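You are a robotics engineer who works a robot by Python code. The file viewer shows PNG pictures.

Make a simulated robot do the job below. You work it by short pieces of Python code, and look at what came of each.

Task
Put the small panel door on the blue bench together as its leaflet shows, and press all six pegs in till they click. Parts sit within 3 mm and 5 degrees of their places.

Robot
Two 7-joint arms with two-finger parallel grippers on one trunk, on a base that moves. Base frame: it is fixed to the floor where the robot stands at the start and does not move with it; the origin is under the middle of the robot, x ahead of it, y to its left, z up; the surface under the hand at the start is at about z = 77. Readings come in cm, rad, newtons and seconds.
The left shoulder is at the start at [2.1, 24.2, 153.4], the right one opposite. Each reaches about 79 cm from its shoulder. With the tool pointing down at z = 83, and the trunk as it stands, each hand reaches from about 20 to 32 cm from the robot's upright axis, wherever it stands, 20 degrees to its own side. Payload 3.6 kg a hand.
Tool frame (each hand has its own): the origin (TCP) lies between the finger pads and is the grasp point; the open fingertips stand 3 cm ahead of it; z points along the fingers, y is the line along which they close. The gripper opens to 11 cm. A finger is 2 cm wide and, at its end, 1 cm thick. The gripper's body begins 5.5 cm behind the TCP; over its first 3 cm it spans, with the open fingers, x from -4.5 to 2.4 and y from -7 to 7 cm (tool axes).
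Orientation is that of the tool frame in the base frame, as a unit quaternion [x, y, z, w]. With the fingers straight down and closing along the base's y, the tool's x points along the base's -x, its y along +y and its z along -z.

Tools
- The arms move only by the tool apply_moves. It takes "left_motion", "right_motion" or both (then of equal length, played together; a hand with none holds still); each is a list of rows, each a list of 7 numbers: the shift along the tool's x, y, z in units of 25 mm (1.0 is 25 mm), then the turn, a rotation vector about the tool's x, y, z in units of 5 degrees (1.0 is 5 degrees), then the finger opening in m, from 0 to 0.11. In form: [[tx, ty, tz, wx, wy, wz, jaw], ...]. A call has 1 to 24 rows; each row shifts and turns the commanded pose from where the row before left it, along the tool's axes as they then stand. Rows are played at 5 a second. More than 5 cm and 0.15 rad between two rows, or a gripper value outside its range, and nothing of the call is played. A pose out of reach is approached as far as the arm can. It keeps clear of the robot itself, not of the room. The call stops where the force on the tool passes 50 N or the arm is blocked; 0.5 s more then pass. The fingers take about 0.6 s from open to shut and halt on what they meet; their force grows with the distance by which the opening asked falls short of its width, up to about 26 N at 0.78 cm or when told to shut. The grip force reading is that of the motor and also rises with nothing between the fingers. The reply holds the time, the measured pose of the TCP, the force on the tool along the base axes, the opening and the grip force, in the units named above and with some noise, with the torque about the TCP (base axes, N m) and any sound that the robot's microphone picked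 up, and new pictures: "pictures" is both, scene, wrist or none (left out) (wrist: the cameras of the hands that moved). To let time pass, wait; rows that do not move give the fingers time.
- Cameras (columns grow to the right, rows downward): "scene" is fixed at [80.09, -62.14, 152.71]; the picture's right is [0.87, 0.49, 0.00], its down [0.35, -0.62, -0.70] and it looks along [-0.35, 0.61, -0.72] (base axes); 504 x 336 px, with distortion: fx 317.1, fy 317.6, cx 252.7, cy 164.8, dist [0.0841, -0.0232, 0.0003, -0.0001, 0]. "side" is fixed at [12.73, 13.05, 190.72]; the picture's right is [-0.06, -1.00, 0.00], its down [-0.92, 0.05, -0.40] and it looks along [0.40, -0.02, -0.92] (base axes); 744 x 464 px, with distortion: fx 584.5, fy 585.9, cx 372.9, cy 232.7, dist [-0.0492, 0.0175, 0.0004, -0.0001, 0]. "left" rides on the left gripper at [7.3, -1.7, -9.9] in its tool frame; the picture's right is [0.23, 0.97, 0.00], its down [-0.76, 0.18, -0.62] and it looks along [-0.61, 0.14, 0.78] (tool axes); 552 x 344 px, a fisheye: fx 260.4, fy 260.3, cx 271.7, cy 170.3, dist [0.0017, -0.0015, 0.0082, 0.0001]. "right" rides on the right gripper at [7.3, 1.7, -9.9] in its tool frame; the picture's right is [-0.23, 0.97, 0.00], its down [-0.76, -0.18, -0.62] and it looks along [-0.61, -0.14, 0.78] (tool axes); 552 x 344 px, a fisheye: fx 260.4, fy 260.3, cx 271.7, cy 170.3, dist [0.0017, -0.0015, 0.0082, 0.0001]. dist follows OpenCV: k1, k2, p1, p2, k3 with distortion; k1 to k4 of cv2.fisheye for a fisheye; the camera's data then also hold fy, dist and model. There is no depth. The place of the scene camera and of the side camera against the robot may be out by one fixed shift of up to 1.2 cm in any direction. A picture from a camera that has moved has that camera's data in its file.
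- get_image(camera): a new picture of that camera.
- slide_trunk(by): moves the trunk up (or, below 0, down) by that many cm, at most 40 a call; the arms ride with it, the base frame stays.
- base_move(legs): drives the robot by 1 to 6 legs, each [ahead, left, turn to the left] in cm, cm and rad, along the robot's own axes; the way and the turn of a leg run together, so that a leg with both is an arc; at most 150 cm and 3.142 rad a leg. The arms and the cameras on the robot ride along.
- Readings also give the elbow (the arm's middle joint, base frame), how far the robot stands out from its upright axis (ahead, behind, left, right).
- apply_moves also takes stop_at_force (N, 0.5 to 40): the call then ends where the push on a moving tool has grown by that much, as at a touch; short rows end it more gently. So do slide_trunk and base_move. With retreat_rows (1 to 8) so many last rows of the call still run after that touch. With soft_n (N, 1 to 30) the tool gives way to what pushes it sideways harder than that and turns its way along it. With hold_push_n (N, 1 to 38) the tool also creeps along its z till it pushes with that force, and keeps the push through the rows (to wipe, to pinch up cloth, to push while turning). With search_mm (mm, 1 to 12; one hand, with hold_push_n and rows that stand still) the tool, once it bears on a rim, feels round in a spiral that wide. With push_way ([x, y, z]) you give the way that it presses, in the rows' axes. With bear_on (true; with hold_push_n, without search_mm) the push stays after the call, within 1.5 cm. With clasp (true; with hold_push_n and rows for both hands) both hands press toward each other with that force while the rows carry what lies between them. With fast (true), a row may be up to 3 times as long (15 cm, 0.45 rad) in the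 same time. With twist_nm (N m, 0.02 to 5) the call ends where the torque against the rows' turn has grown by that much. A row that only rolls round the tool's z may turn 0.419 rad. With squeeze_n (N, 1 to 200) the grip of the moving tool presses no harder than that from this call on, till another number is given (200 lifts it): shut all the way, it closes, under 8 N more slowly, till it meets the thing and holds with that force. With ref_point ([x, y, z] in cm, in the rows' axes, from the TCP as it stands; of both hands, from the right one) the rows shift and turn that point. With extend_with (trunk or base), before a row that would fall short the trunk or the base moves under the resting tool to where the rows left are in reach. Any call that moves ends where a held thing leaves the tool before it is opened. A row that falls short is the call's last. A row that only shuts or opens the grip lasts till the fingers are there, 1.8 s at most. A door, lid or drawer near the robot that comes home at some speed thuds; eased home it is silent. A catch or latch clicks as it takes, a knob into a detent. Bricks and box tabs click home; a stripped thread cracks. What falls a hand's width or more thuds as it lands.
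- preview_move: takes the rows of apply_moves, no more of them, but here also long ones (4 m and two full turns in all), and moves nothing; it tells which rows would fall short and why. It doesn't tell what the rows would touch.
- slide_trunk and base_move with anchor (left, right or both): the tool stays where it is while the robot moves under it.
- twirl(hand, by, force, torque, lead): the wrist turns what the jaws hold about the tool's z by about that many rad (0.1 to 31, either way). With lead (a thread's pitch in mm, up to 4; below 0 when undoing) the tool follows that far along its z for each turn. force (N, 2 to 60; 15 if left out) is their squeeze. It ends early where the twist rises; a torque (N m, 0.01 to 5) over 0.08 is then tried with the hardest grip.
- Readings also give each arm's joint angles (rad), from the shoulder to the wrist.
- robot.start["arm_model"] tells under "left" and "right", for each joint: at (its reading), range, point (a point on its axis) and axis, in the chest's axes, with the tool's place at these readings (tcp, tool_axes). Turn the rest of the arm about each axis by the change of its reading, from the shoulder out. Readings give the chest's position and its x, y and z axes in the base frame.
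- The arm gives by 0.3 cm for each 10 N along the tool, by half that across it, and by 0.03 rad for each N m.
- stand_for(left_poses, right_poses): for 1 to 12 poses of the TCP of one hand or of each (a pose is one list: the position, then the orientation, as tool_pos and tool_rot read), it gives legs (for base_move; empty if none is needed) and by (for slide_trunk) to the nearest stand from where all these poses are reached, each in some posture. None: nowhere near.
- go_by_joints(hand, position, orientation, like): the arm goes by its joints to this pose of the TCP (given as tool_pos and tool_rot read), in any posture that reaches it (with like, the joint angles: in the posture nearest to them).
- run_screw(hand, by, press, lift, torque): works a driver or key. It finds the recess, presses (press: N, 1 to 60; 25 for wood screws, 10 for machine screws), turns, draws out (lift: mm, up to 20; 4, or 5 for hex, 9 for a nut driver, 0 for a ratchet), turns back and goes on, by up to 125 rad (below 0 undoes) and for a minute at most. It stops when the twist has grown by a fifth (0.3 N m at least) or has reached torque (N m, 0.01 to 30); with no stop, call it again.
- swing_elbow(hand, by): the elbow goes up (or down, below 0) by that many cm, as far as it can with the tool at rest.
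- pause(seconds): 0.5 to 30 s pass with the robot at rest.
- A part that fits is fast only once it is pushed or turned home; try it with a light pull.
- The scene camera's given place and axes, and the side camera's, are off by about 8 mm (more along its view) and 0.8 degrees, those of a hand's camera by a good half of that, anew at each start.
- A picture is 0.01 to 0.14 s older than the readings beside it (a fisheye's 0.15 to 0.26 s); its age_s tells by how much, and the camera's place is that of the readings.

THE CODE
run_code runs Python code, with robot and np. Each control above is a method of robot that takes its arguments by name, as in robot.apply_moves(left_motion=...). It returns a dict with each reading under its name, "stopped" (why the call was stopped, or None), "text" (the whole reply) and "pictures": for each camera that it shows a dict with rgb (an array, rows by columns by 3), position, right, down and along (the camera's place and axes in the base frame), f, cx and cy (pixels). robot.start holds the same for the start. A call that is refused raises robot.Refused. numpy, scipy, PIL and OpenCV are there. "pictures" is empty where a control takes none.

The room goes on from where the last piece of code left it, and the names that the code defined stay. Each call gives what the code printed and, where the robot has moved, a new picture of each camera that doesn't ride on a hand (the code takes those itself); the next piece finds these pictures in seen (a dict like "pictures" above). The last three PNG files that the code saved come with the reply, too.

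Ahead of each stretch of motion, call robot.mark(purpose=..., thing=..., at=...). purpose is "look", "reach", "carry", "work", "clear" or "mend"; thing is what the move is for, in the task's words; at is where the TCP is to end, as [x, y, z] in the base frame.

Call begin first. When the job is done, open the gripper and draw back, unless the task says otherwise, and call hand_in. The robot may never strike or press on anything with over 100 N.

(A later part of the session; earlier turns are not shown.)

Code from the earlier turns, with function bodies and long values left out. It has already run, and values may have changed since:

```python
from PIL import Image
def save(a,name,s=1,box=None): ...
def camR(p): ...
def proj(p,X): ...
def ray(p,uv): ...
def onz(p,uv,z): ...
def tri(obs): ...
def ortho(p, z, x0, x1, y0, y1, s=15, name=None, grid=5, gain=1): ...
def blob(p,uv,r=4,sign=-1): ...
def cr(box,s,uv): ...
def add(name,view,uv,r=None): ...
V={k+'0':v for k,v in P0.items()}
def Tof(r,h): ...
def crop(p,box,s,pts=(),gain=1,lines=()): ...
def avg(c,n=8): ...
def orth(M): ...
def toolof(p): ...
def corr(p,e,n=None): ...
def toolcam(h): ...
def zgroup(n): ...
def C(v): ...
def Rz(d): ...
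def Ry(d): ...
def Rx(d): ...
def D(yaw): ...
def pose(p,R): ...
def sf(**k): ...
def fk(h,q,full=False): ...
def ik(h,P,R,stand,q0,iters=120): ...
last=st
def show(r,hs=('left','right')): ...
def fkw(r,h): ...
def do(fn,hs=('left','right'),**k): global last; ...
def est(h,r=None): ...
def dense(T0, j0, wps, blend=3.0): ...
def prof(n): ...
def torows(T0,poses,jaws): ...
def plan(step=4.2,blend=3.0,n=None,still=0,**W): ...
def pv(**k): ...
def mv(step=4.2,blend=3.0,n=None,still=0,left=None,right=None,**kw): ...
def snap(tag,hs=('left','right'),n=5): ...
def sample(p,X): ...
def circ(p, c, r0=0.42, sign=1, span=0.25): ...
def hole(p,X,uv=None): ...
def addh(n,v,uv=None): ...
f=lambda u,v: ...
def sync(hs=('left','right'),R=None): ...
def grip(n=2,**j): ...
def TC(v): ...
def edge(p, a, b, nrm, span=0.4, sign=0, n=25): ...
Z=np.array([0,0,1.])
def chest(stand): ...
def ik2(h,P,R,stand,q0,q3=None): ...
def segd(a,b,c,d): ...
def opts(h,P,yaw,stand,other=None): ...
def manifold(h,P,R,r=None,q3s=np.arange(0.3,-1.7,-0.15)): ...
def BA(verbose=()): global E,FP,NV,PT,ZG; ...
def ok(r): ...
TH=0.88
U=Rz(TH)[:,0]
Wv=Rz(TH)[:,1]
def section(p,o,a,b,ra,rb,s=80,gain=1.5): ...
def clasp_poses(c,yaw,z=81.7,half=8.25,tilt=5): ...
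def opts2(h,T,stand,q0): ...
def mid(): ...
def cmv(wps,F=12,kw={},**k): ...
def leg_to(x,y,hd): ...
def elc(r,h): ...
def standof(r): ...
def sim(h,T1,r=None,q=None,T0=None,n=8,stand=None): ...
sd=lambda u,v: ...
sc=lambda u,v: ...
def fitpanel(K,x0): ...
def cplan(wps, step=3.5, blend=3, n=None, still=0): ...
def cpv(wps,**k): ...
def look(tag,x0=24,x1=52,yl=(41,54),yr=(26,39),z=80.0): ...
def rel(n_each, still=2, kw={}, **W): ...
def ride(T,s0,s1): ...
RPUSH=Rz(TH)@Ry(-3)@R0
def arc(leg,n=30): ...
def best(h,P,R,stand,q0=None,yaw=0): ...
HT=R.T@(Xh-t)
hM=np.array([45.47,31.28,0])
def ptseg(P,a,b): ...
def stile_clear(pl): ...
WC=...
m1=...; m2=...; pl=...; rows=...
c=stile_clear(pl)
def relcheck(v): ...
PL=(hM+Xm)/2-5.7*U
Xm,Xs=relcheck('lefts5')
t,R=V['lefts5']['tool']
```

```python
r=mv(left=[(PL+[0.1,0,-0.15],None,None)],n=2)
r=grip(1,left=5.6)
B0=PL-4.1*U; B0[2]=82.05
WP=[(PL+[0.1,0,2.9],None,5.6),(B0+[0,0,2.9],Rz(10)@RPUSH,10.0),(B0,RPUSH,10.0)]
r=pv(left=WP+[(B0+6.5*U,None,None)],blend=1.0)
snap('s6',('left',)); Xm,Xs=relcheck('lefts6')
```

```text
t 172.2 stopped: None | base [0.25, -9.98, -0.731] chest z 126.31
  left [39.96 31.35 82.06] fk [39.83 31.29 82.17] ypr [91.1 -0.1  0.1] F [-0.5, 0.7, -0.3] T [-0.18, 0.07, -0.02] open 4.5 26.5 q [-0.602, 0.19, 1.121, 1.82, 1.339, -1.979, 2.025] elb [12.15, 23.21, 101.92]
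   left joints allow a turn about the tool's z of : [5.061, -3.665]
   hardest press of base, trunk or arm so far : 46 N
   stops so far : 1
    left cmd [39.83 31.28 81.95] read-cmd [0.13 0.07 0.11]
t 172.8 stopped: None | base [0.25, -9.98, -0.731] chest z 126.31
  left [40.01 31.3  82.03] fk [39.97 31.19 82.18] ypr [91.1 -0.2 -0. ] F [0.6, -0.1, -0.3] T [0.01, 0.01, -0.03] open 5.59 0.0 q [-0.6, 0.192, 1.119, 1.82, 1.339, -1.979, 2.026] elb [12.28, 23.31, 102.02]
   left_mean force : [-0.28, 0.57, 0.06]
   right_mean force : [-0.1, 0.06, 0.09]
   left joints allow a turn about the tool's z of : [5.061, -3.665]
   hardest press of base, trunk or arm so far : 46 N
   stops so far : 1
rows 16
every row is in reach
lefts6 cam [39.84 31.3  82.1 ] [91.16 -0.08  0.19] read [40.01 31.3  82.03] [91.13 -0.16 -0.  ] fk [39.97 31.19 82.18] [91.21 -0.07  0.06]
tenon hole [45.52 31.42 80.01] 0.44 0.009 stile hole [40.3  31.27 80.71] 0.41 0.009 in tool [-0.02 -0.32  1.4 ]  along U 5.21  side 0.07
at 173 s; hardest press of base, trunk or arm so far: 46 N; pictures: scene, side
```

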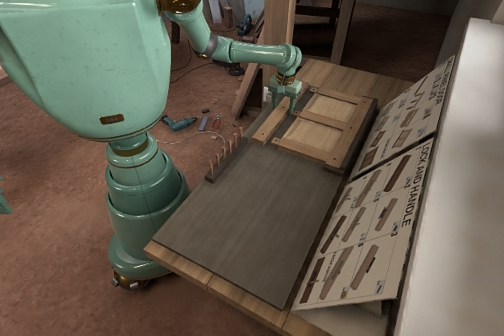

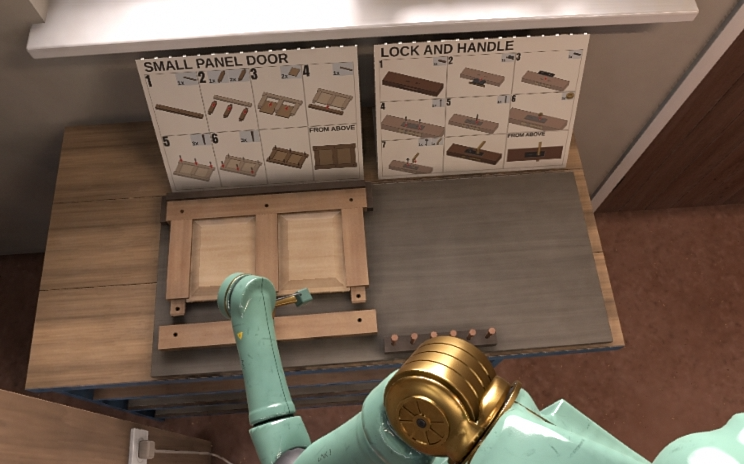

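```python
B0=PL-4.0*U+0.05*Wv; B0[2]=82.05
WP=[(PL+[0.1,0,2.9],None,5.6),(B0+[0,0,2.9],Rz(3)@RPUSH,10.0),(B0,RPUSH,10.0)]
robot.mark(purpose='reach',thing='second stile',at=[*map(float,B0)])
r=mv(left=WP,blend=0.8)
if ok(r):
    robot.mark(purpose='work',thing='second stile',at=[*map(float,B0+6.1*U)])
    r=mv(left=[(B0+2.5*U+0.04*Wv,None,None)],n=4,stop_at_force=8)
snap('s7',('left',)); V['sides7']=avg('side')
Image.fromarray(crop(V['lefts7'],(0,0,552,344),2.6)).save('a.png')
Image.fromarray(crop(V['sides7'],(140,180,420,380),5)).save('b.png')
Image.fromarray(np.vstack([ortho(C('lefts7'),z,37,49,9,54,32,None,grid=1,gain=1.2) for z in (80.72,80.0)])).save('c.png')
```

```text
t 176.4 stopped: None | base [0.25, -9.98, -0.731] chest z 126.29
  left [35.83 31.23 82.08] fk [35.72 31.25 82.19] ypr [ 1.  -3.  -0.3] F [0.3, 0.2, -1.4] T [-0.02, 0.01, 0.01] open 10.1 0.1 q [-0.759, 0.091, 1.091, 1.918, 1.326, -1.77, 0.363] elb [6.9, 23.28, 104.34]
   left joints allow a turn about the tool's z of : [3.491, -5.585]
   hardest press of base, trunk or arm so far : 46 N
   stops so far : 1
    left cmd [35.73 31.26 82.05] read-cmd [ 0.1  -0.03  0.03]
t 177.8 stopped: None | base [0.25, -9.98, -0.731] chest z 126.14
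  left [38.22 31.25 81.96] fk [38.1  31.29 82.09] ypr [ 1.1 -3.  -0.1] F [-1.0, -0.2, 0.3] T [0.03, 0.04, -0.03] open 10.1 0.1 q [-0.717, 0.155, 1.086, 1.874, 1.335, -1.803, 0.401] elb [9.37, 24.18, 103.83]
   left joints allow a turn about the tool's z of : [3.491, -5.585]
   hardest press of base, trunk or arm so far : 46 N
   stops so far : 1
    left cmd [38.23 31.34 82.05] read-cmd [-0.01 -0.09 -0.09]
lefts7 cam [38.13 31.31 82.06] [ 1.19 -2.95 -0.19] read [38.22 31.25 81.96] [ 1.15 -2.98 -0.14] fk [38.1  31.29 82.09] [ 1.1  -3.01 -0.21]
at 178 s; hardest press of base, trunk or arm so far: 46 N; pictures: scene, side, a.png, b.png, c.png
```

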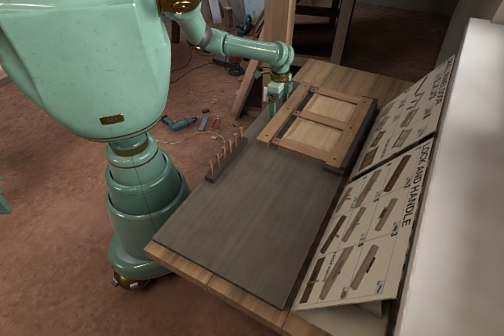

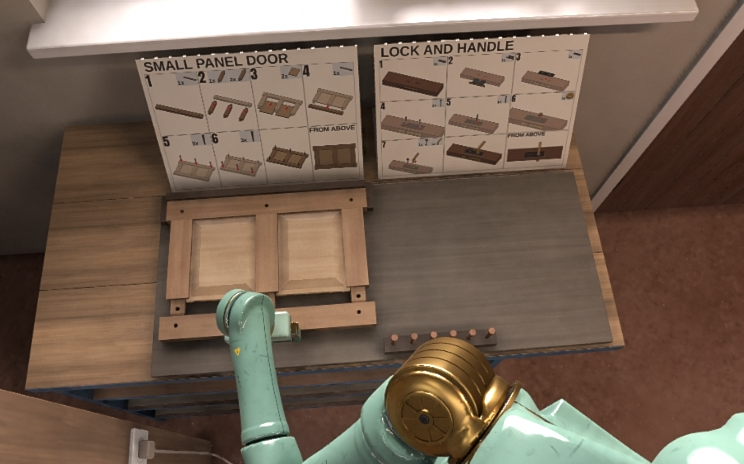

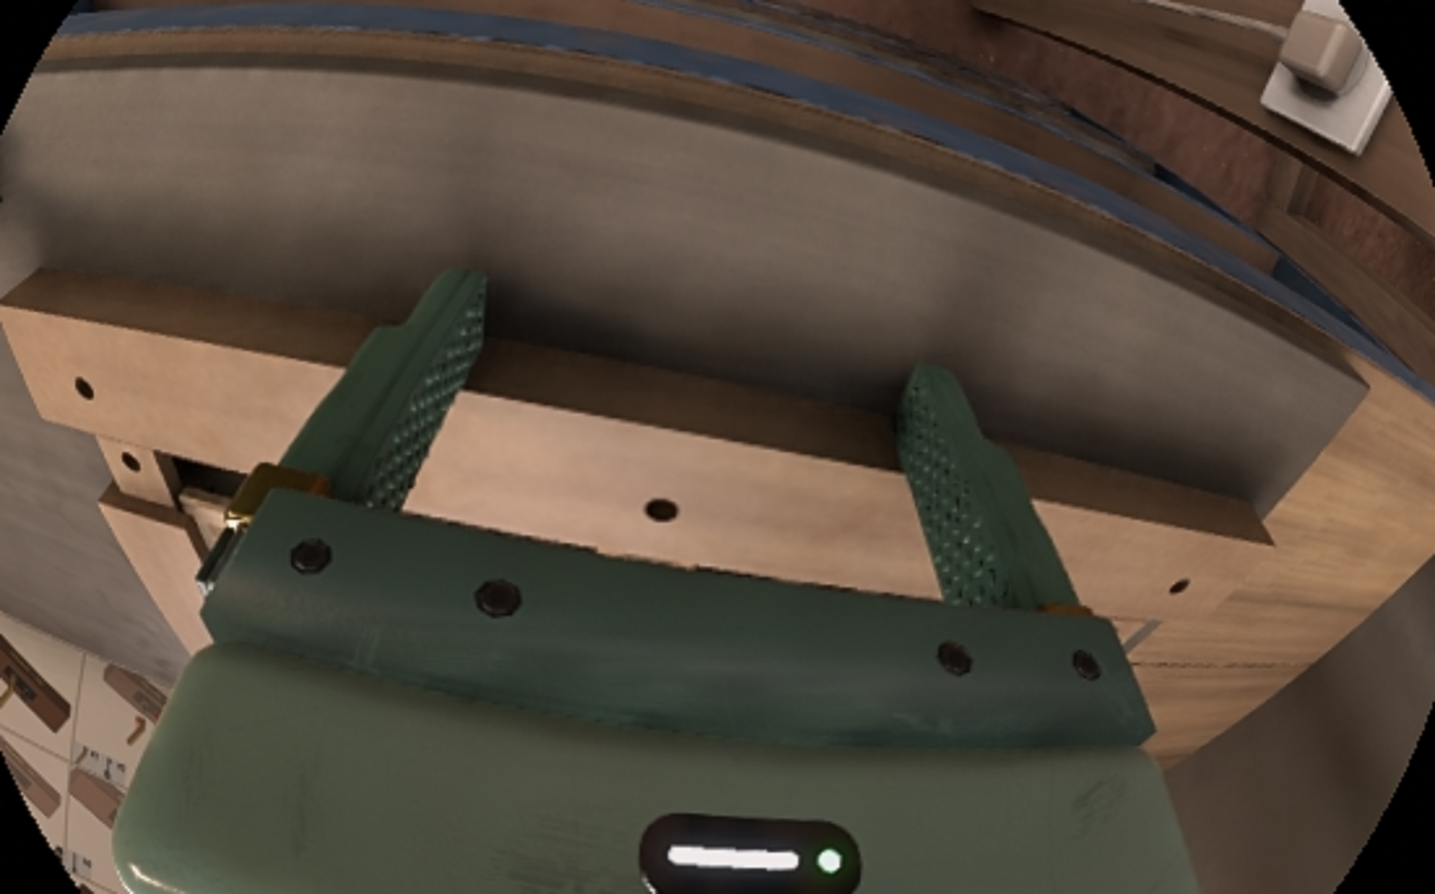

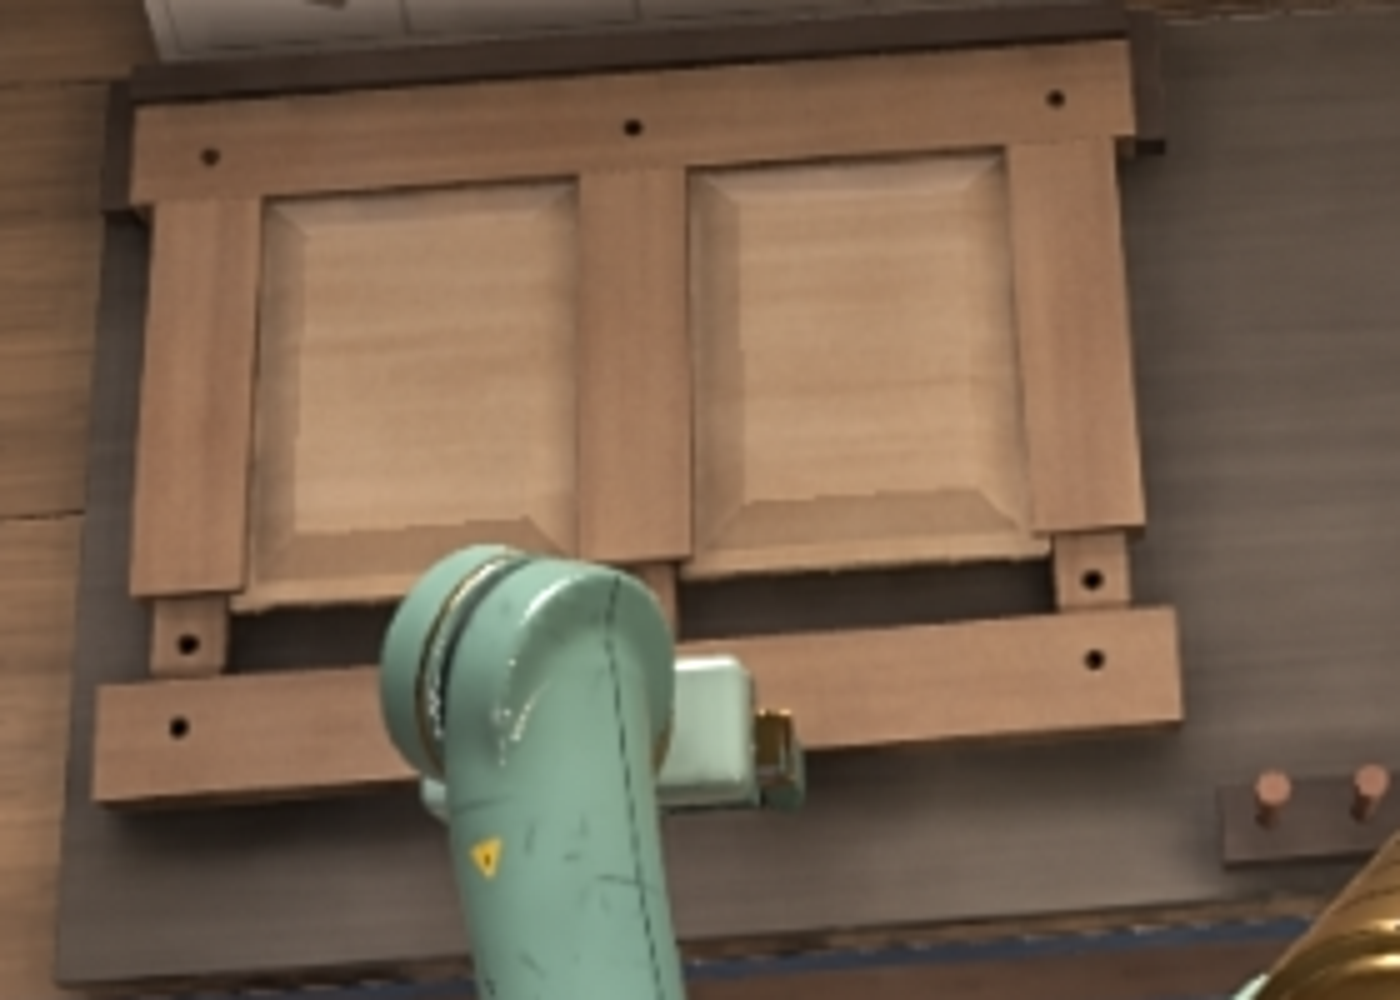

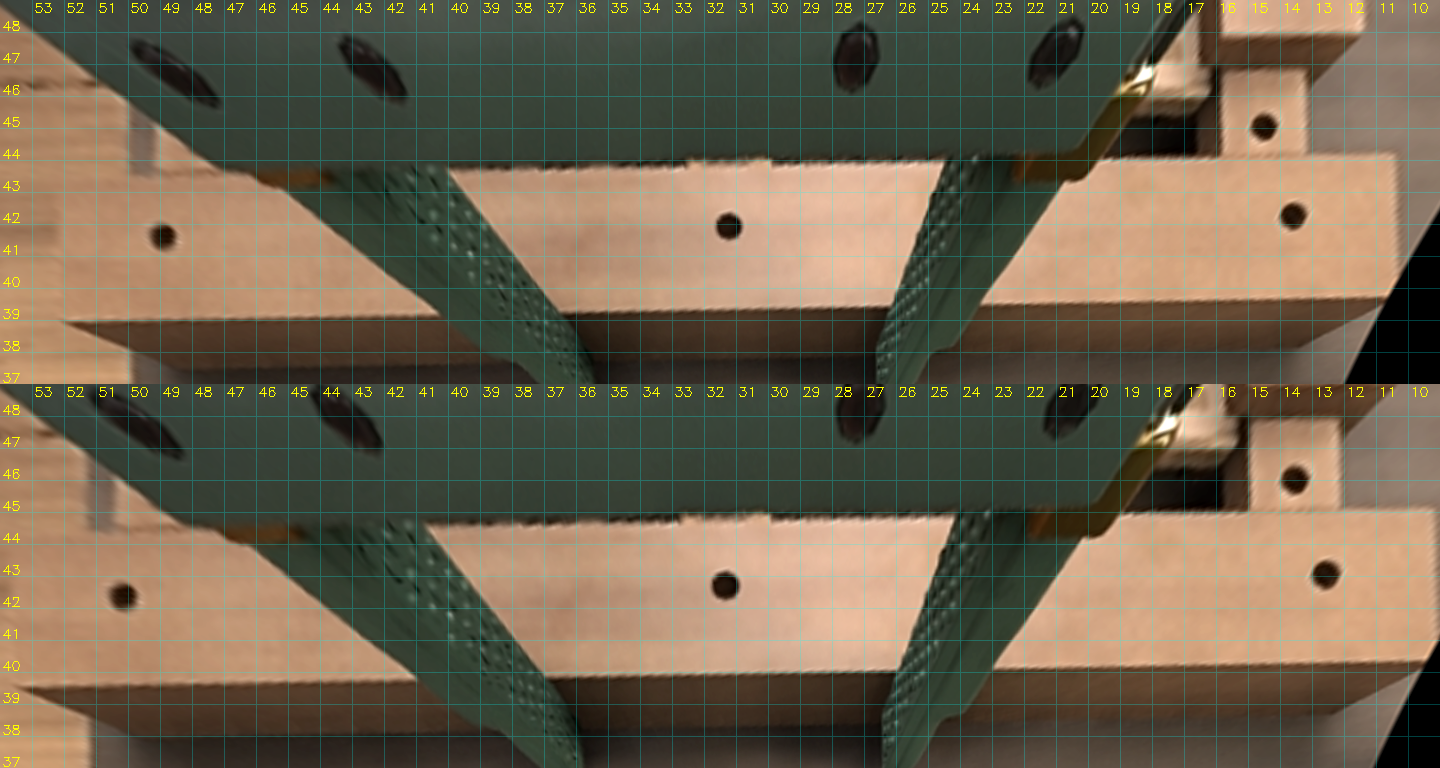

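```python
r=mv(left=[(B0+6.7*U+0.06*Wv,None,None)],n=14,stop_at_force=18)
snap('s8',('left',)); V['sides8']=avg('side')
Image.fromarray(crop(V['lefts8'],(0,0,552,344),2.6)).save('a.png')
Image.fromarray(crop(V['sides8'],(140,180,420,380),5)).save('b.png')
Image.fromarray(np.vstack([ortho(C('lefts8'),z,39,51,9,54,32,None,grid=1,gain=1.2) for z in (80.72,)])).save('c.png')
```

```text
t 181.0 stopped: None | base [0.23, -9.98, -0.729] chest z 126.18
  left [41.81 31.39 82.11] fk [41.82 31.51 82.14] ypr [ 0.8 -1.8  0.2] F [-16.7, -0.4, -0.2] T [0.0, 0.53, 0.0] open 10.1 0.1 q [-0.667, 0.276, 1.049, 1.784, 1.347, -1.841, 0.464] elb [13.03, 25.28, 103.44]
   left joints allow a turn about the tool's z of : [3.491, -5.236]
   hardest press of base, trunk or arm so far : 46 N
   stops so far : 1
    left cmd [42.43 31.43 82.05] read-cmd [-0.62 -0.04  0.06]
lefts8 cam [41.74 31.55 81.95] [ 0.89 -1.87  0.24] read [41.81 31.39 82.11] [ 0.8  -1.83  0.22] fk [41.82 31.51 82.14] [ 0.89 -1.9   0.27]
at 181 s; hardest press of base, trunk or arm so far: 46 N; pictures: scene, side, a.png, b.png, c.png
```

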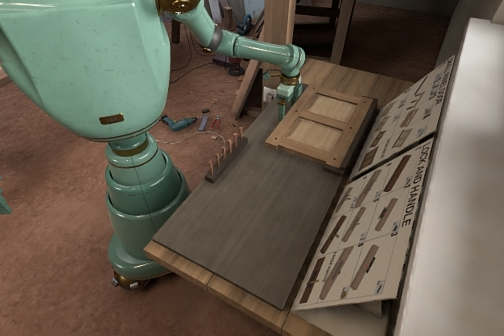

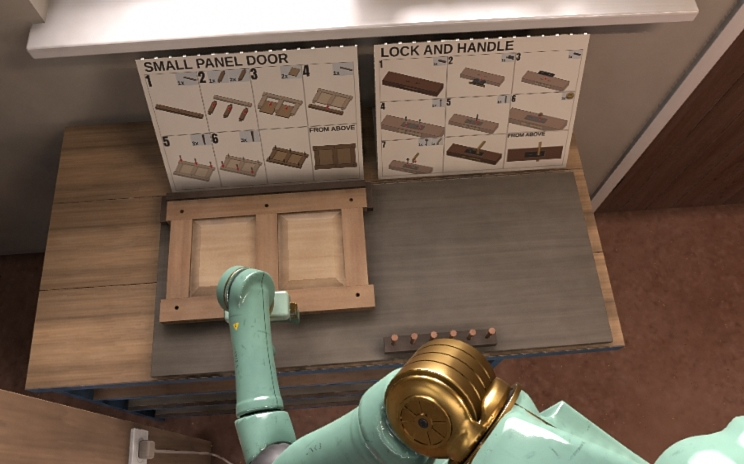

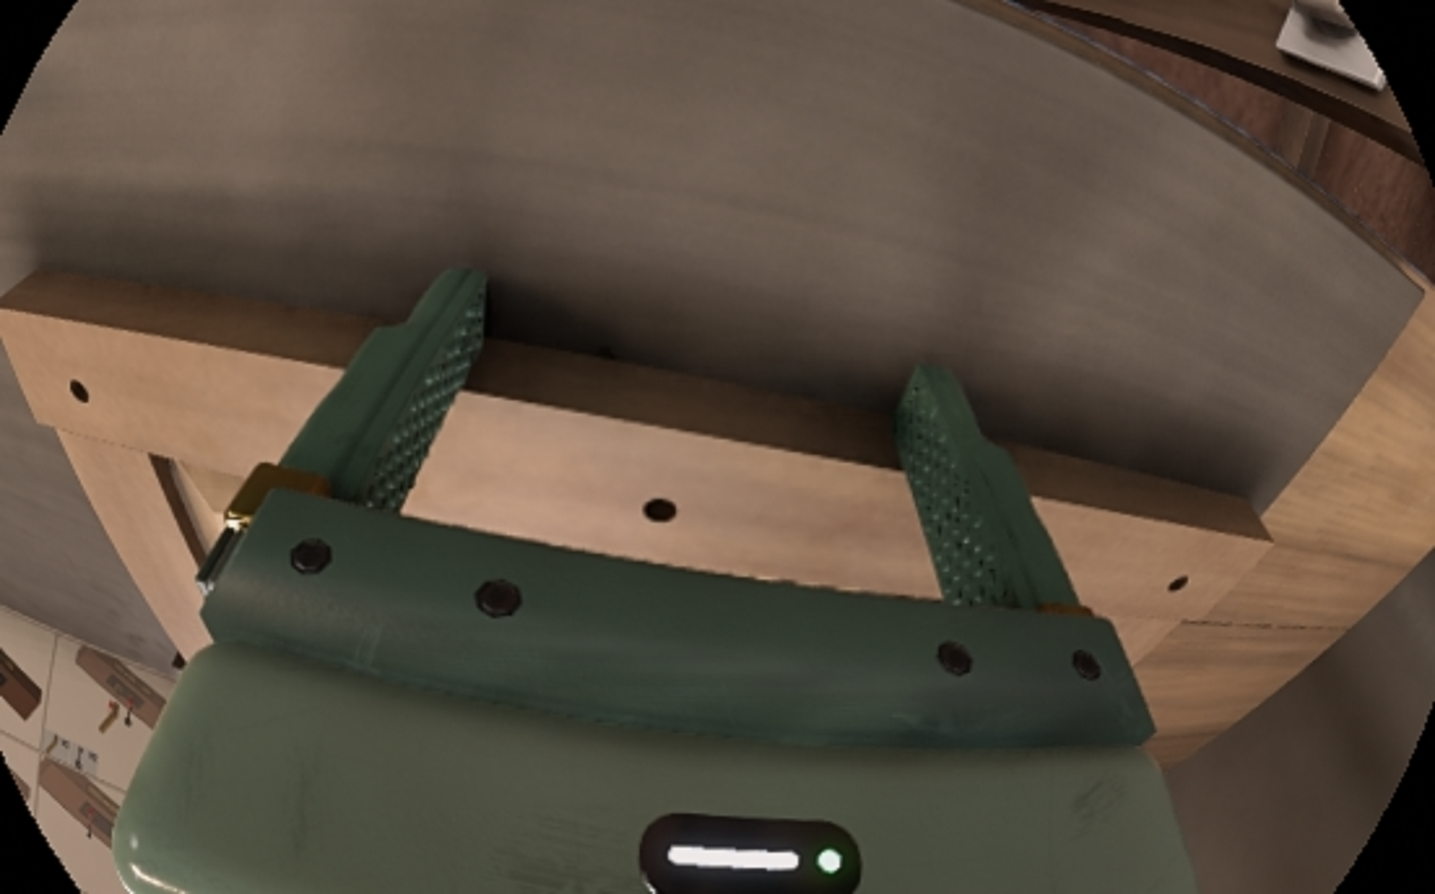

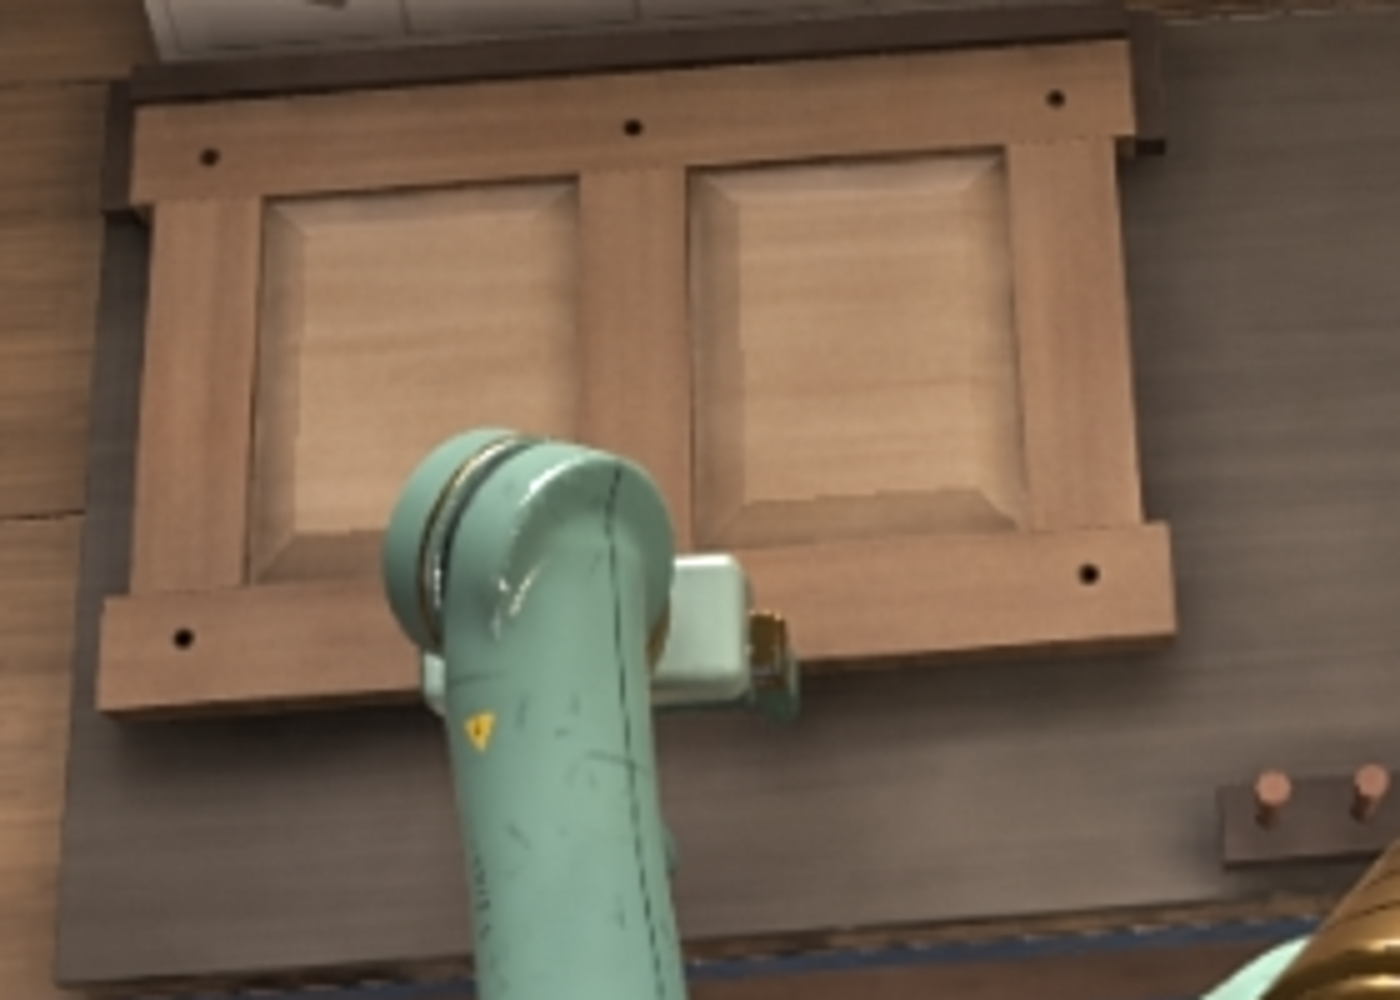

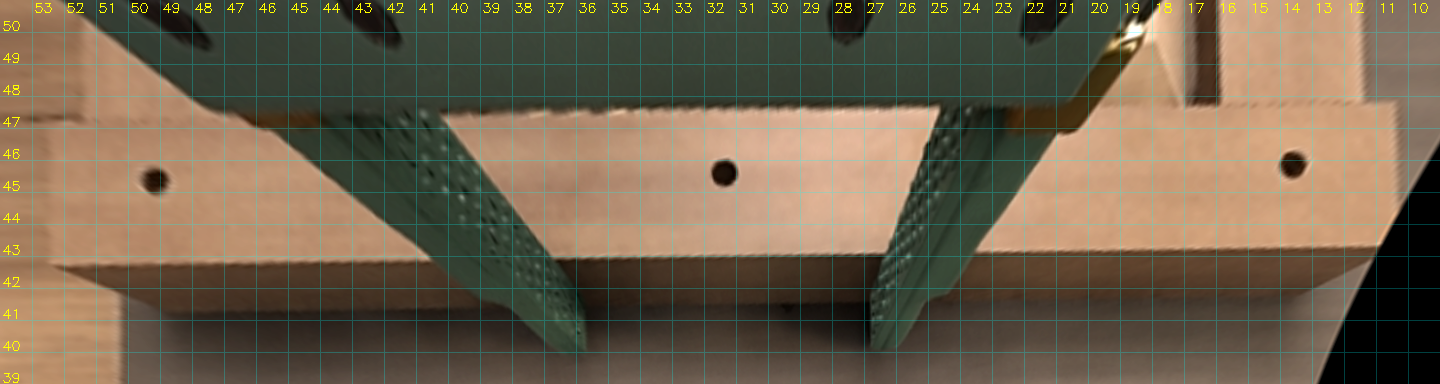

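```python
HO={}
for n,X in [('tL',PT['tL']),('tM',PT['tM']),('tR',PT['tR']),('nL',np.array([45.2,49.05,80.72])),('nR',np.array([45.7,13.55,80.72]))]:
    u,rr,e=hole(C('sides8'),X); HO[n]=onz(C('sides8'),u,80.72); print(n,HO[n].round(2))
HO['nM']=(HO['nL']+HO['nR'])/2; print(HO['nM'])
def pegsec(v,G,zr=(78.1,87.4),w=1.9,s=80,gain=1.3):
    p=C(v); d=np.r_[G[:2]-p['position'][:2],0]; d/=np.linalg.norm(d); a=np.cross(d,Z)
    return section(p,[G[0],G[1],0],a,Z,(-w,w),zr,s=s,gain=gain)
print({k:np.round(v,2) for k,v in PT.items() if k.startswith('G')}); print(list(V))
Image.fromarray(np.hstack([pegsec('leftq1',PT['G1']),pegsec('leftq1',PT['G2']),pegsec(avg('scene'),PT['G6'],gain=1.8)])).save('a.png')
TP={'G1':((35.6,7.2,91),-22),'G1l':((35.6,7.2,85),-22),'G6':((35.7,-10.75,85),-22),'G6h':((35.7,-10.75,91),-22),'tL':((66,49.3,84.5),-22),'tR':((66.5,13.8,84.5),-22),'hL':((45.2,49,85),-22),'hM':((45.2,31,91),-22),'hR':((45.7,13.5,91),-22)}
print(' '*22,' '.join('%6s'%k for k in TP))
for stn in [(0,10,-25),(0,12,-25),(0,12,-32),(1,12,-22),(0,14,-30),(0,8,-30),(0,12,-40)]:
    for zc in (126.2,):
        print('%-22s'%str((*stn,zc)),' '.join('%6.2f'%best('left',P,D(y),(*stn,zc),yaw=y)[0] for P,y in TP.values()))
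```

```text
tL [65.95 49.34 80.72]
tM [66.22 31.58 80.72]
tR [66.51 13.81 80.72]
nL [45.19 49.01 80.72]
nR [45.72 13.47 80.72]
[45.45629016 31.24058339 80.72      ]
{'G1': array([35.64,  7.19, 86.01]), 'G2': array([35.69,  3.6 , 86.01]), 'G3': array([35.67,  0.  , 86.01]), 'G4': array([35.71, -3.58, 86.01]), 'G5': array([35.69, -7.15, 86.01]), 'G6': array([ 35.73, -10.72,  86.01])}
['scene0', 'side0', 'left0', 'right0', 'left1', 'right1', 'left2', 'right2', 'left3', 'right3', 'side3', 'scene3', 'left4', 'right4', 'side4', 'scene4', 'left5', 'right5', 'left6', 'right6', 'left7', 'right7', 'left8', 'right8', 'left9', 'right9', 'side9', 'left10', 'right10', 'left11', 'left12', 'left13', 'left14', 'side14', 'scene14', 'left15', 'side15', 'left16', 'right16', 'side16', 'left17', 'right17', 'side17', 'left18', 'right18', 'left19', 'right19', 'side19', 'left20', 'right20', 'side20', 'left21', 'right21', 'side21', 'scene21', 'left22', 'right22', 'left23', 'right23', 'left24', 'right24', 'left25', 'right25', 'side25', 'scene25', 'left26', 'right26', 'side26', 'left27', 'right27', 'side27', 'left28', 'right28', 'side28', 'left29', 'right29', 'side29', 'left30', 'side30', 'left31', 'side31', 'left32', 'right32', 'side32', 'left33', 'right33', 'left34', 'right34', 'left35', 'right35', 'left36', 'right36', 'side36', 'left37', 'right37', 'side37', 'leftq1', 'sideq1', 'leftq2', 'sideq2', 'lefts1', 'sides1', 'lefts2', 'lefts3', 'lefts4', 'sides4', 'lefts5', 'sides5', 'lefts6', 'lefts7', 'sides7', 'lefts8', 'sides8']
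                           G1    G1l     G6    G6h     tL     tR     hL     hM     hR
(0, 10, -25, 126.2)      0.40   0.53   0.43   0.49   0.31   0.41   0.54   0.39   0.56
(0, 12, -25, 126.2)      0.46   0.58   0.37   0.42   0.41   0.32   0.54   0.39   0.60
(0, 12, -32, 126.2)      0.35   0.48   0.51   0.58   0.58   0.64   0.42   0.31   0.48
(1, 12, -22, 126.2)      0.48   0.61   0.31   0.35   0.44   0.27   0.57   0.39   0.62
(0, 14, -30, 126.2)      0.43   0.57   0.41   0.47   0.61   0.50   0.47   0.33   0.56
(0, 8, -30, 126.2)       0.28   0.41   0.58   0.65   0.35   0.67   0.46   0.34   0.45
(0, 12, -40, 126.2)      0.23   0.37   0.65   0.72   0.68   0.87   0.40  -0.11   0.36
at 181 s; hardest press of base, trunk or arm so far: 46 N; pictures: a.png
```

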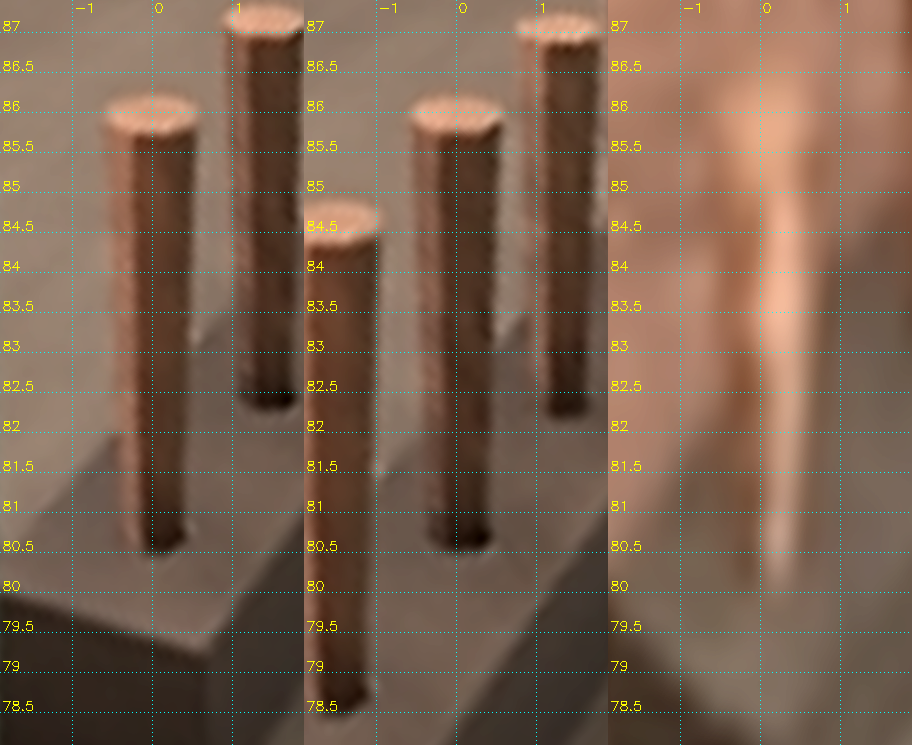

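```python
SB=(0,12,-31)
L0=np.array([41.0,31.4,82.1])
W=[(L0,None,None),(L0+[-0.3,-0.2,2.6],None,None),((40,27,88.5),D(-25),5.0)]
r=pv(left=W,blend=0.8)
q=sim('left',(np.array(W[-1][0],float),W[-1][1])); s0=standof(last)
for s in np.linspace(0,1,6)[1:]:
    stn=tuple(np.array(s0)+s*(np.array([*SB,126.2])-s0)); q,e,(sh,el,wr),ec=ik2('left',W[-1][0],W[-1][1],stn,q); print(np.round(stn,1),q.round(2),round(e,2),el.round(0),ec.round(0))
print(elc(last,'left'))
```

```text
rows 7
every row is in reach
left [-0.84  0.3   1.04  2.09  1.56 -2.    0.35] 0.0 [ 11.1  28.3 107.5] [-18.8  35.8 -20.4]
[  0.2  -5.6 -39.6 126.2] [-0.8   0.36  0.9   2.2   1.53 -2.05  0.54] 0.01 [ 12.  33. 107.] [-17.  37. -21.]
[  0.1  -1.2 -37.5 126.2] [-0.73  0.44  0.73  2.27  1.51 -2.1   0.75] 0.0 [ 13.  38. 106.] [-15.  39. -22.]
[  0.1   3.2 -35.3 126.2] [-0.63  0.54  0.52  2.32  1.5  -2.16  0.97] 0.0 [ 16.  43. 105.] [-11.  42. -22.]
[  0.    7.6 -33.2 126.2] [-0.46  0.64  0.28  2.33  1.5  -2.23  1.19] 0.0 [ 19.  47. 104.] [ -6.  44. -23.]
[  0.   12.  -31.  126.2] [-0.24  0.69  0.01  2.3   1.53 -2.31  1.4 ] 0.0 [ 23.  50. 102.] [ -1.  44. -24.]
[-14.77639403  34.92351738 -24.16473076]
at 181 s; hardest press of base, trunk or arm so far: 46 N; pictures: scene, side
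```

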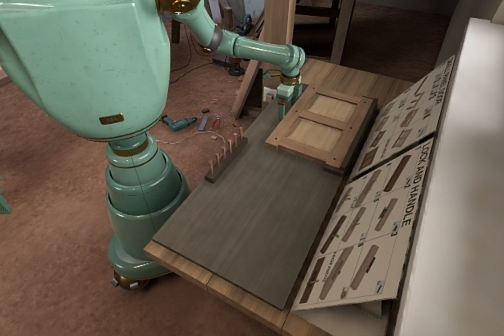

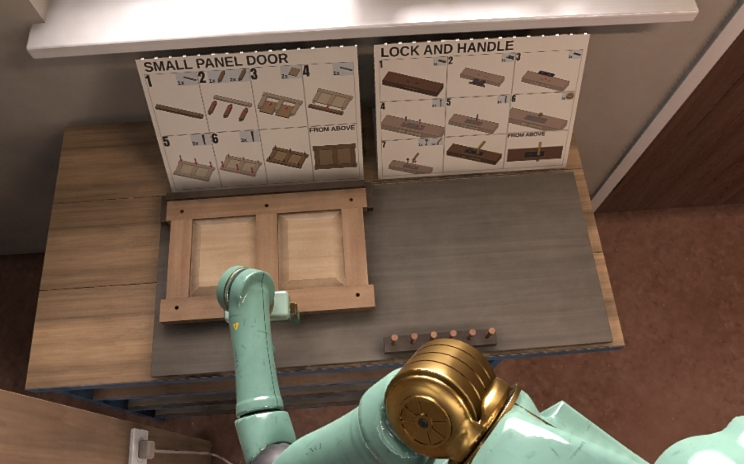

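```python
sc=C(avg('scene'))
try: print('plug',tri([(C('lefts7'),np.array([1320/2.6,48/2.6])),(C('sides8'),np.array([145.,447])),(sc,np.array([268.,96]))]))
except Exception as e: print(e)
for z in (95,102,110,126):
    print(z,[onz(C('sides8'),np.array(uv,float),z).round(0) for uv in [(0,388),(70,406),(140,422)]])
Image.fromarray(crop(V['sides8'],(0,330,300,464),4.5,gain=1.5)).save('a.png')
Image.fromarray(crop(avg('scene'),(220,0,340,130),7,gain=1.5)).save('b.png')
def simpath(q,pts,stn,yaw=-67.5):
    out=[]
    for a,b in zip(pts[:-1],pts[1:]):
        rec=[]
        for s in np.linspace(0,1,13)[1:]:
            q,e,(sh,el,wr),ec=ik2('left',np.array(a,float)+s*(np.array(b,float)-a),D(yaw),stn,q); rec.append([*el,e,q[1]+0.03+0.33*q[0],q[3],q[5]])
        rec=np.array(rec); print(b,q.round(2),'el',el.round(0),'max y at',rec[rec[:,1].argmax(),:3].round(0),'min z %.0f err %.2f margin %.2f q4max %.2f q6min %.2f'%(rec[:,2].min(),rec[:,3].max(),rec[:,4].min(),rec[:,5].max(),rec[:,6].min()))
    return q
pts=[(40,27,88.5),(35.6,7.2,89),(66,49.3,87),(35.6,3.6,89),(66.2,31.6,87),(35.6,0,89),(66.5,13.8,87),(35.7,-3.6,89),(45.2,49,88),(35.7,-7.2,89),(45.4,31.2,88),(35.7,-10.7,87),(45.7,13.5,88)]
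_=simpath(q,pts,(*SB,126.2))
```

```text
plug (array([20.42551205, 59.16510399, 62.79502347]), [array([ 3. , -1.4]), array([1.9, 1.1]), array([1.3, 0.3])])
95 [array([29., 73., 95.]), array([25., 61., 95.]), array([22., 49., 95.])]
102 [array([ 28.,  68., 102.]), array([ 25.,  57., 102.]), array([ 22.,  46., 102.])]
110 [array([ 26.,  63., 110.]), array([ 23.,  53., 110.]), array([ 21.,  43., 110.])]
126 [array([ 24.,  53., 126.]), array([ 21.,  45., 126.]), array([ 19.,  37., 126.])]
(35.6, 7.2, 89) [ 0.36  0.41 -0.71  2.11  1.65 -2.66  1.39] el [31. 34. 98.] max y at [ 24.  49. 102.] min z 98 err 0.00 margin 0.56 q4max 2.30 q6min -2.66
(66, 49.3, 87) [ 0.44  0.85  0.21  0.91  1.28 -1.92 -0.63] el [ 37.  46. 108.] max y at [ 30.  47. 103.] min z 99 err 0.01 margin 0.61 q4max 2.14 q6min -2.60
(35.6, 3.6, 89) [ 0.41  0.3  -0.73  2.01  1.64 -2.71  1.41] el [31. 30. 98.] max y at [ 32.  46. 104.] min z 98 err 0.01 margin 0.46 q4max 2.07 q6min -2.71
(66.2, 31.6, 87) [ 0.55  0.64 -0.01  1.16  1.28 -2.09 -0.16] el [ 38.  39. 105.] max y at [ 35.  39. 102.] min z 98 err 0.00 margin 0.50 q4max 2.01 q6min -2.68
(35.6, 0, 89) [ 0.42  0.15 -0.7   1.89  1.59 -2.78  1.4 ] el [29. 26. 97.] max y at [ 37.  39. 103.] min z 97 err 0.00 margin 0.32 q4max 1.93 q6min -2.78
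(66.5, 13.8, 87) [ 0.84  0.38 -0.32  0.95  1.16 -2.01  0.05] el [ 41.  28. 107.] max y at [ 36.  29. 101.] min z 98 err 0.01 margin 0.34 q4max 1.87 q6min -2.75
(35.7, -3.6, 89) [ 0.4  -0.05 -0.6   1.76  1.41 -2.82  1.27] el [25. 21. 97.] max y at [ 38.  28. 104.] min z 97 err 0.00 margin 0.12 q4max 1.76 q6min -2.82
(45.2, 49, 88) [-0.31  0.44  0.83  1.93  1.55 -2.44 -0.23] el [ 17.  48. 100.] max y at [ 17.  48. 100.] min z 97 err 0.01 margin 0.28 q4max 2.26 q6min -2.84
(35.7, -7.2, 89) [ 0.52 -0.07 -0.68  1.62  1.34 -2.64  1.22] el [28. 19. 99.] max y at [ 17.  47. 100.] min z 97 err 0.01 margin 0.13 q4max 2.25 q6min -2.82
(45.4, 31.2, 88) [-0.14  0.42  0.31  2.12  1.57 -2.6   0.4 ] el [21. 44. 98.] max y at [21. 44. 98.] min z 97 err 0.01 margin 0.17 q4max 2.16 q6min -2.84
(35.7, -10.7, 87) [ 0.56 -0.15 -0.69  1.42  1.11 -2.41  1.02] el [ 27.  16. 100.] max y at [21. 42. 98.] min z 96 err 0.00 margin 0.06 q4max 2.15 q6min -2.79
(45.7, 13.5, 88) [ 0.24  0.32 -0.23  1.96  1.54 -2.71  0.88] el [28. 34. 97.] max y at [28. 34. 97.] min z 97 err 0.00 margin 0.09 q4max 1.96 q6min -2.73
at 181 s; hardest press of base, trunk or arm so far: 46 N; pictures: a.png, b.png
```

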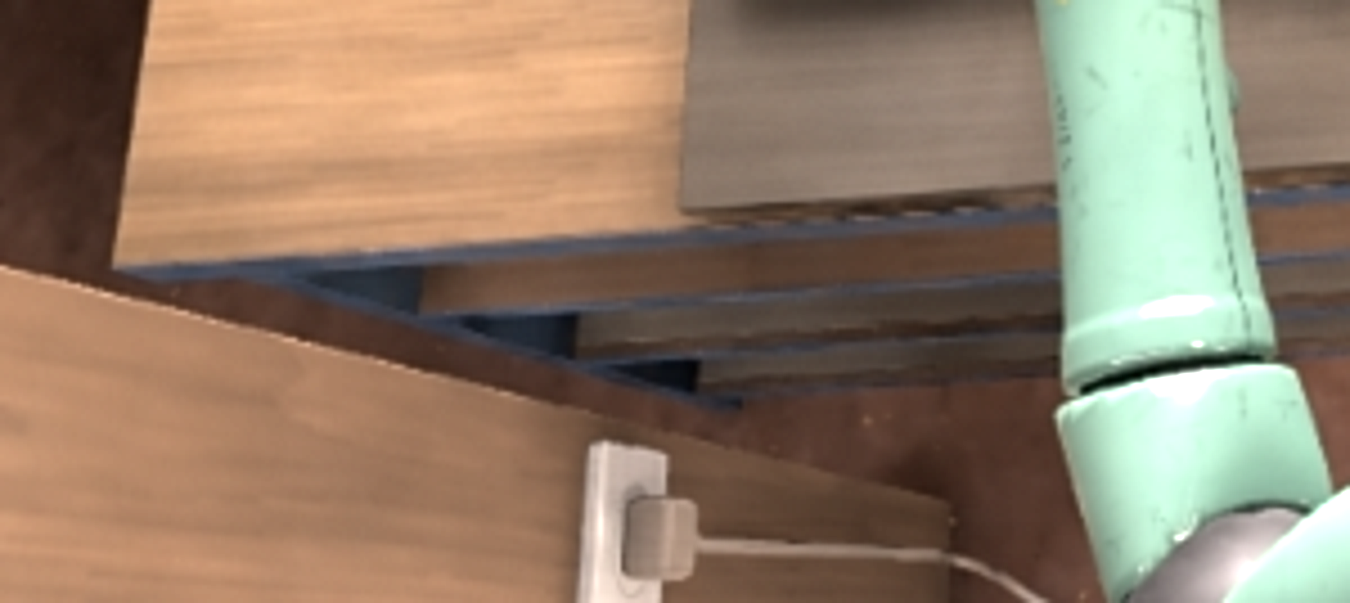

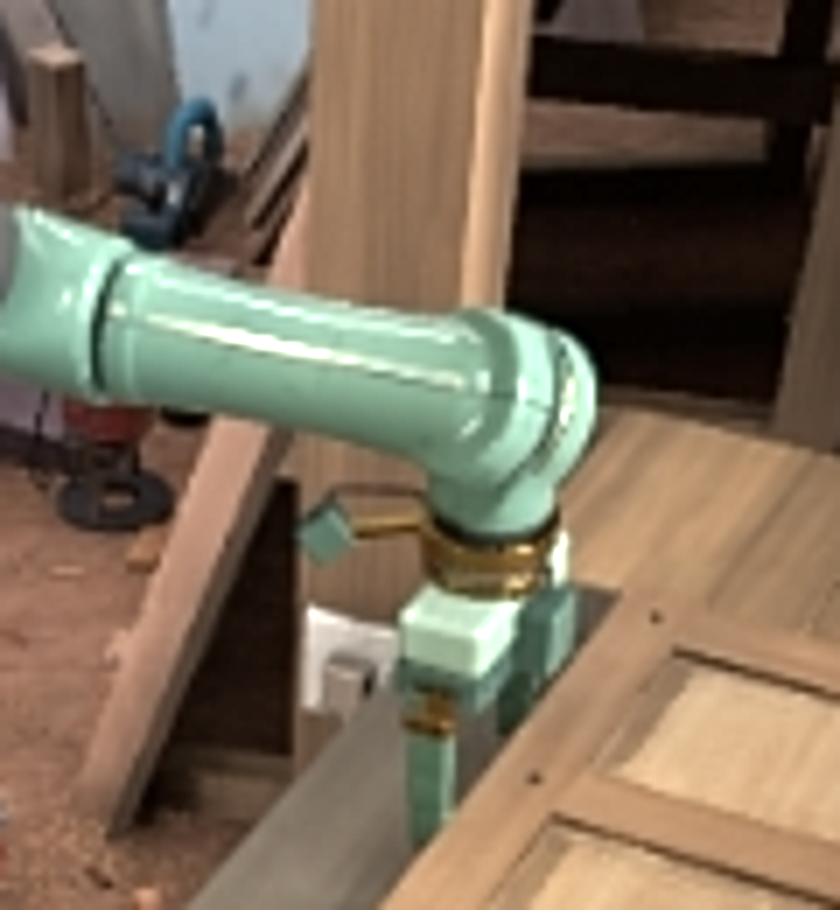

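```python
SB=(0,10.5,-33)
robot.mark(purpose='clear',thing='second stile',at=[40,27,88.5])
r=mv(left=W,blend=0.8)
if ok(r):
    robot.mark(purpose='reach',thing='first peg',at=[35.64,7.19,85.0])
    r=do('base_move',legs=[leg_to(*SB)],anchor='left'); sync()
if ok(r):
    r=mv(left=[((36.2,10,90),D(-65),3.0),((35.64,7.19,89.8),D(-67.5),3.0)],blend=1.5)
snap('g1',('left',)); V['sideg1']=avg('side')
Image.fromarray(crop(V['leftg1'],(130,20,430,240),5,pts=[proj(C('leftg1'),PT['G%d'%i]) for i in range(1,7)])).save('a.png')
Image.fromarray(ortho(C('leftg1'),86.0,33.5,38,-2,9,130,None,grid=1,gain=1.2)).save('b.png')
```

```text
t 182.9 stopped: None | base [0.25, -9.98, -0.731] chest z 126.16
  left [40.08 26.88 88.53] fk [39.99 26.95 88.49] ypr [-25.1  -0.1   0. ] F [-0.4, -0.5, 0.9] T [0.0, -0.02, 0.02] open 5.0 0.0 q [-0.834, 0.297, 1.04, 2.094, 1.559, -2.009, 0.353] elb [11.09, 28.09, 107.33]
   left joints allow a turn about the tool's z of : [3.316, -2.618]
   hardest press of base, trunk or arm so far : 46 N
   stops so far : 1
    left cmd [40.  27.  88.5] read-cmd [ 0.08 -0.12  0.03]
t 187.5 stopped: None | base [-0.27, 10.51, -0.57] chest z 126.11
  left [40.08 27.01 88.53] fk [39.98 27.11 88.42] ypr [-24.8   0.    0.2] F [0.1, 0.6, 0.1] T [-0.02, -0.03, -0.01] open 5.0 0.1 q [-0.337, 0.646, 0.145, 2.32, 1.517, -2.313, 1.325] elb [21.02, 48.11, 102.41]
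  right [ 16.36 -30.57  94.11] fk [ 16.24 -30.46  94.01] ypr [42.5 -0.3 -0.2] F [0.3, 0.8, -0.3] T [-0.02, 0.02, 0.0] open 4.57 0.0 q [0.335, 0.595, -0.354, 2.161, 2.576, 2.878, 1.201] elb [-10.38, -31.51, 101.1]
   hardest press of base, trunk or arm so far : 46 N
   stops so far : 1
t 190.3 stopped: None | base [-0.27, 10.5, -0.57] chest z 126.11
  left [35.56  7.16 89.8 ] fk [35.47  7.11 89.65] ypr [-67.6  -0.1   0.1] F [-0.8, 0.8, 0.2] T [0.0, 0.0, 0.01] open 2.92 0.0 q [0.431, 0.578, -0.812, 2.189, 1.655, -2.478, 1.4] elb [34.88, 35.04, 100.91]
   left joints allow a turn about the tool's z of : [4.363, -1.571]
   hardest press of base, trunk or arm so far : 46 N
   stops so far : 1
    left cmd [35.64  7.19 89.8 ] read-cmd [-0.08 -0.03  0.  ]
leftg1 cam [35.48  7.31 89.85] [-67.56  -0.04   0.13] read [35.56  7.16 89.8 ] [-67.57  -0.1    0.06] fk [35.47  7.11 89.65] [-67.61  -0.09   0.07]
at 190 s; hardest press of base, trunk or arm so far: 46 N; pictures: scene, side, a.png, b.png
```

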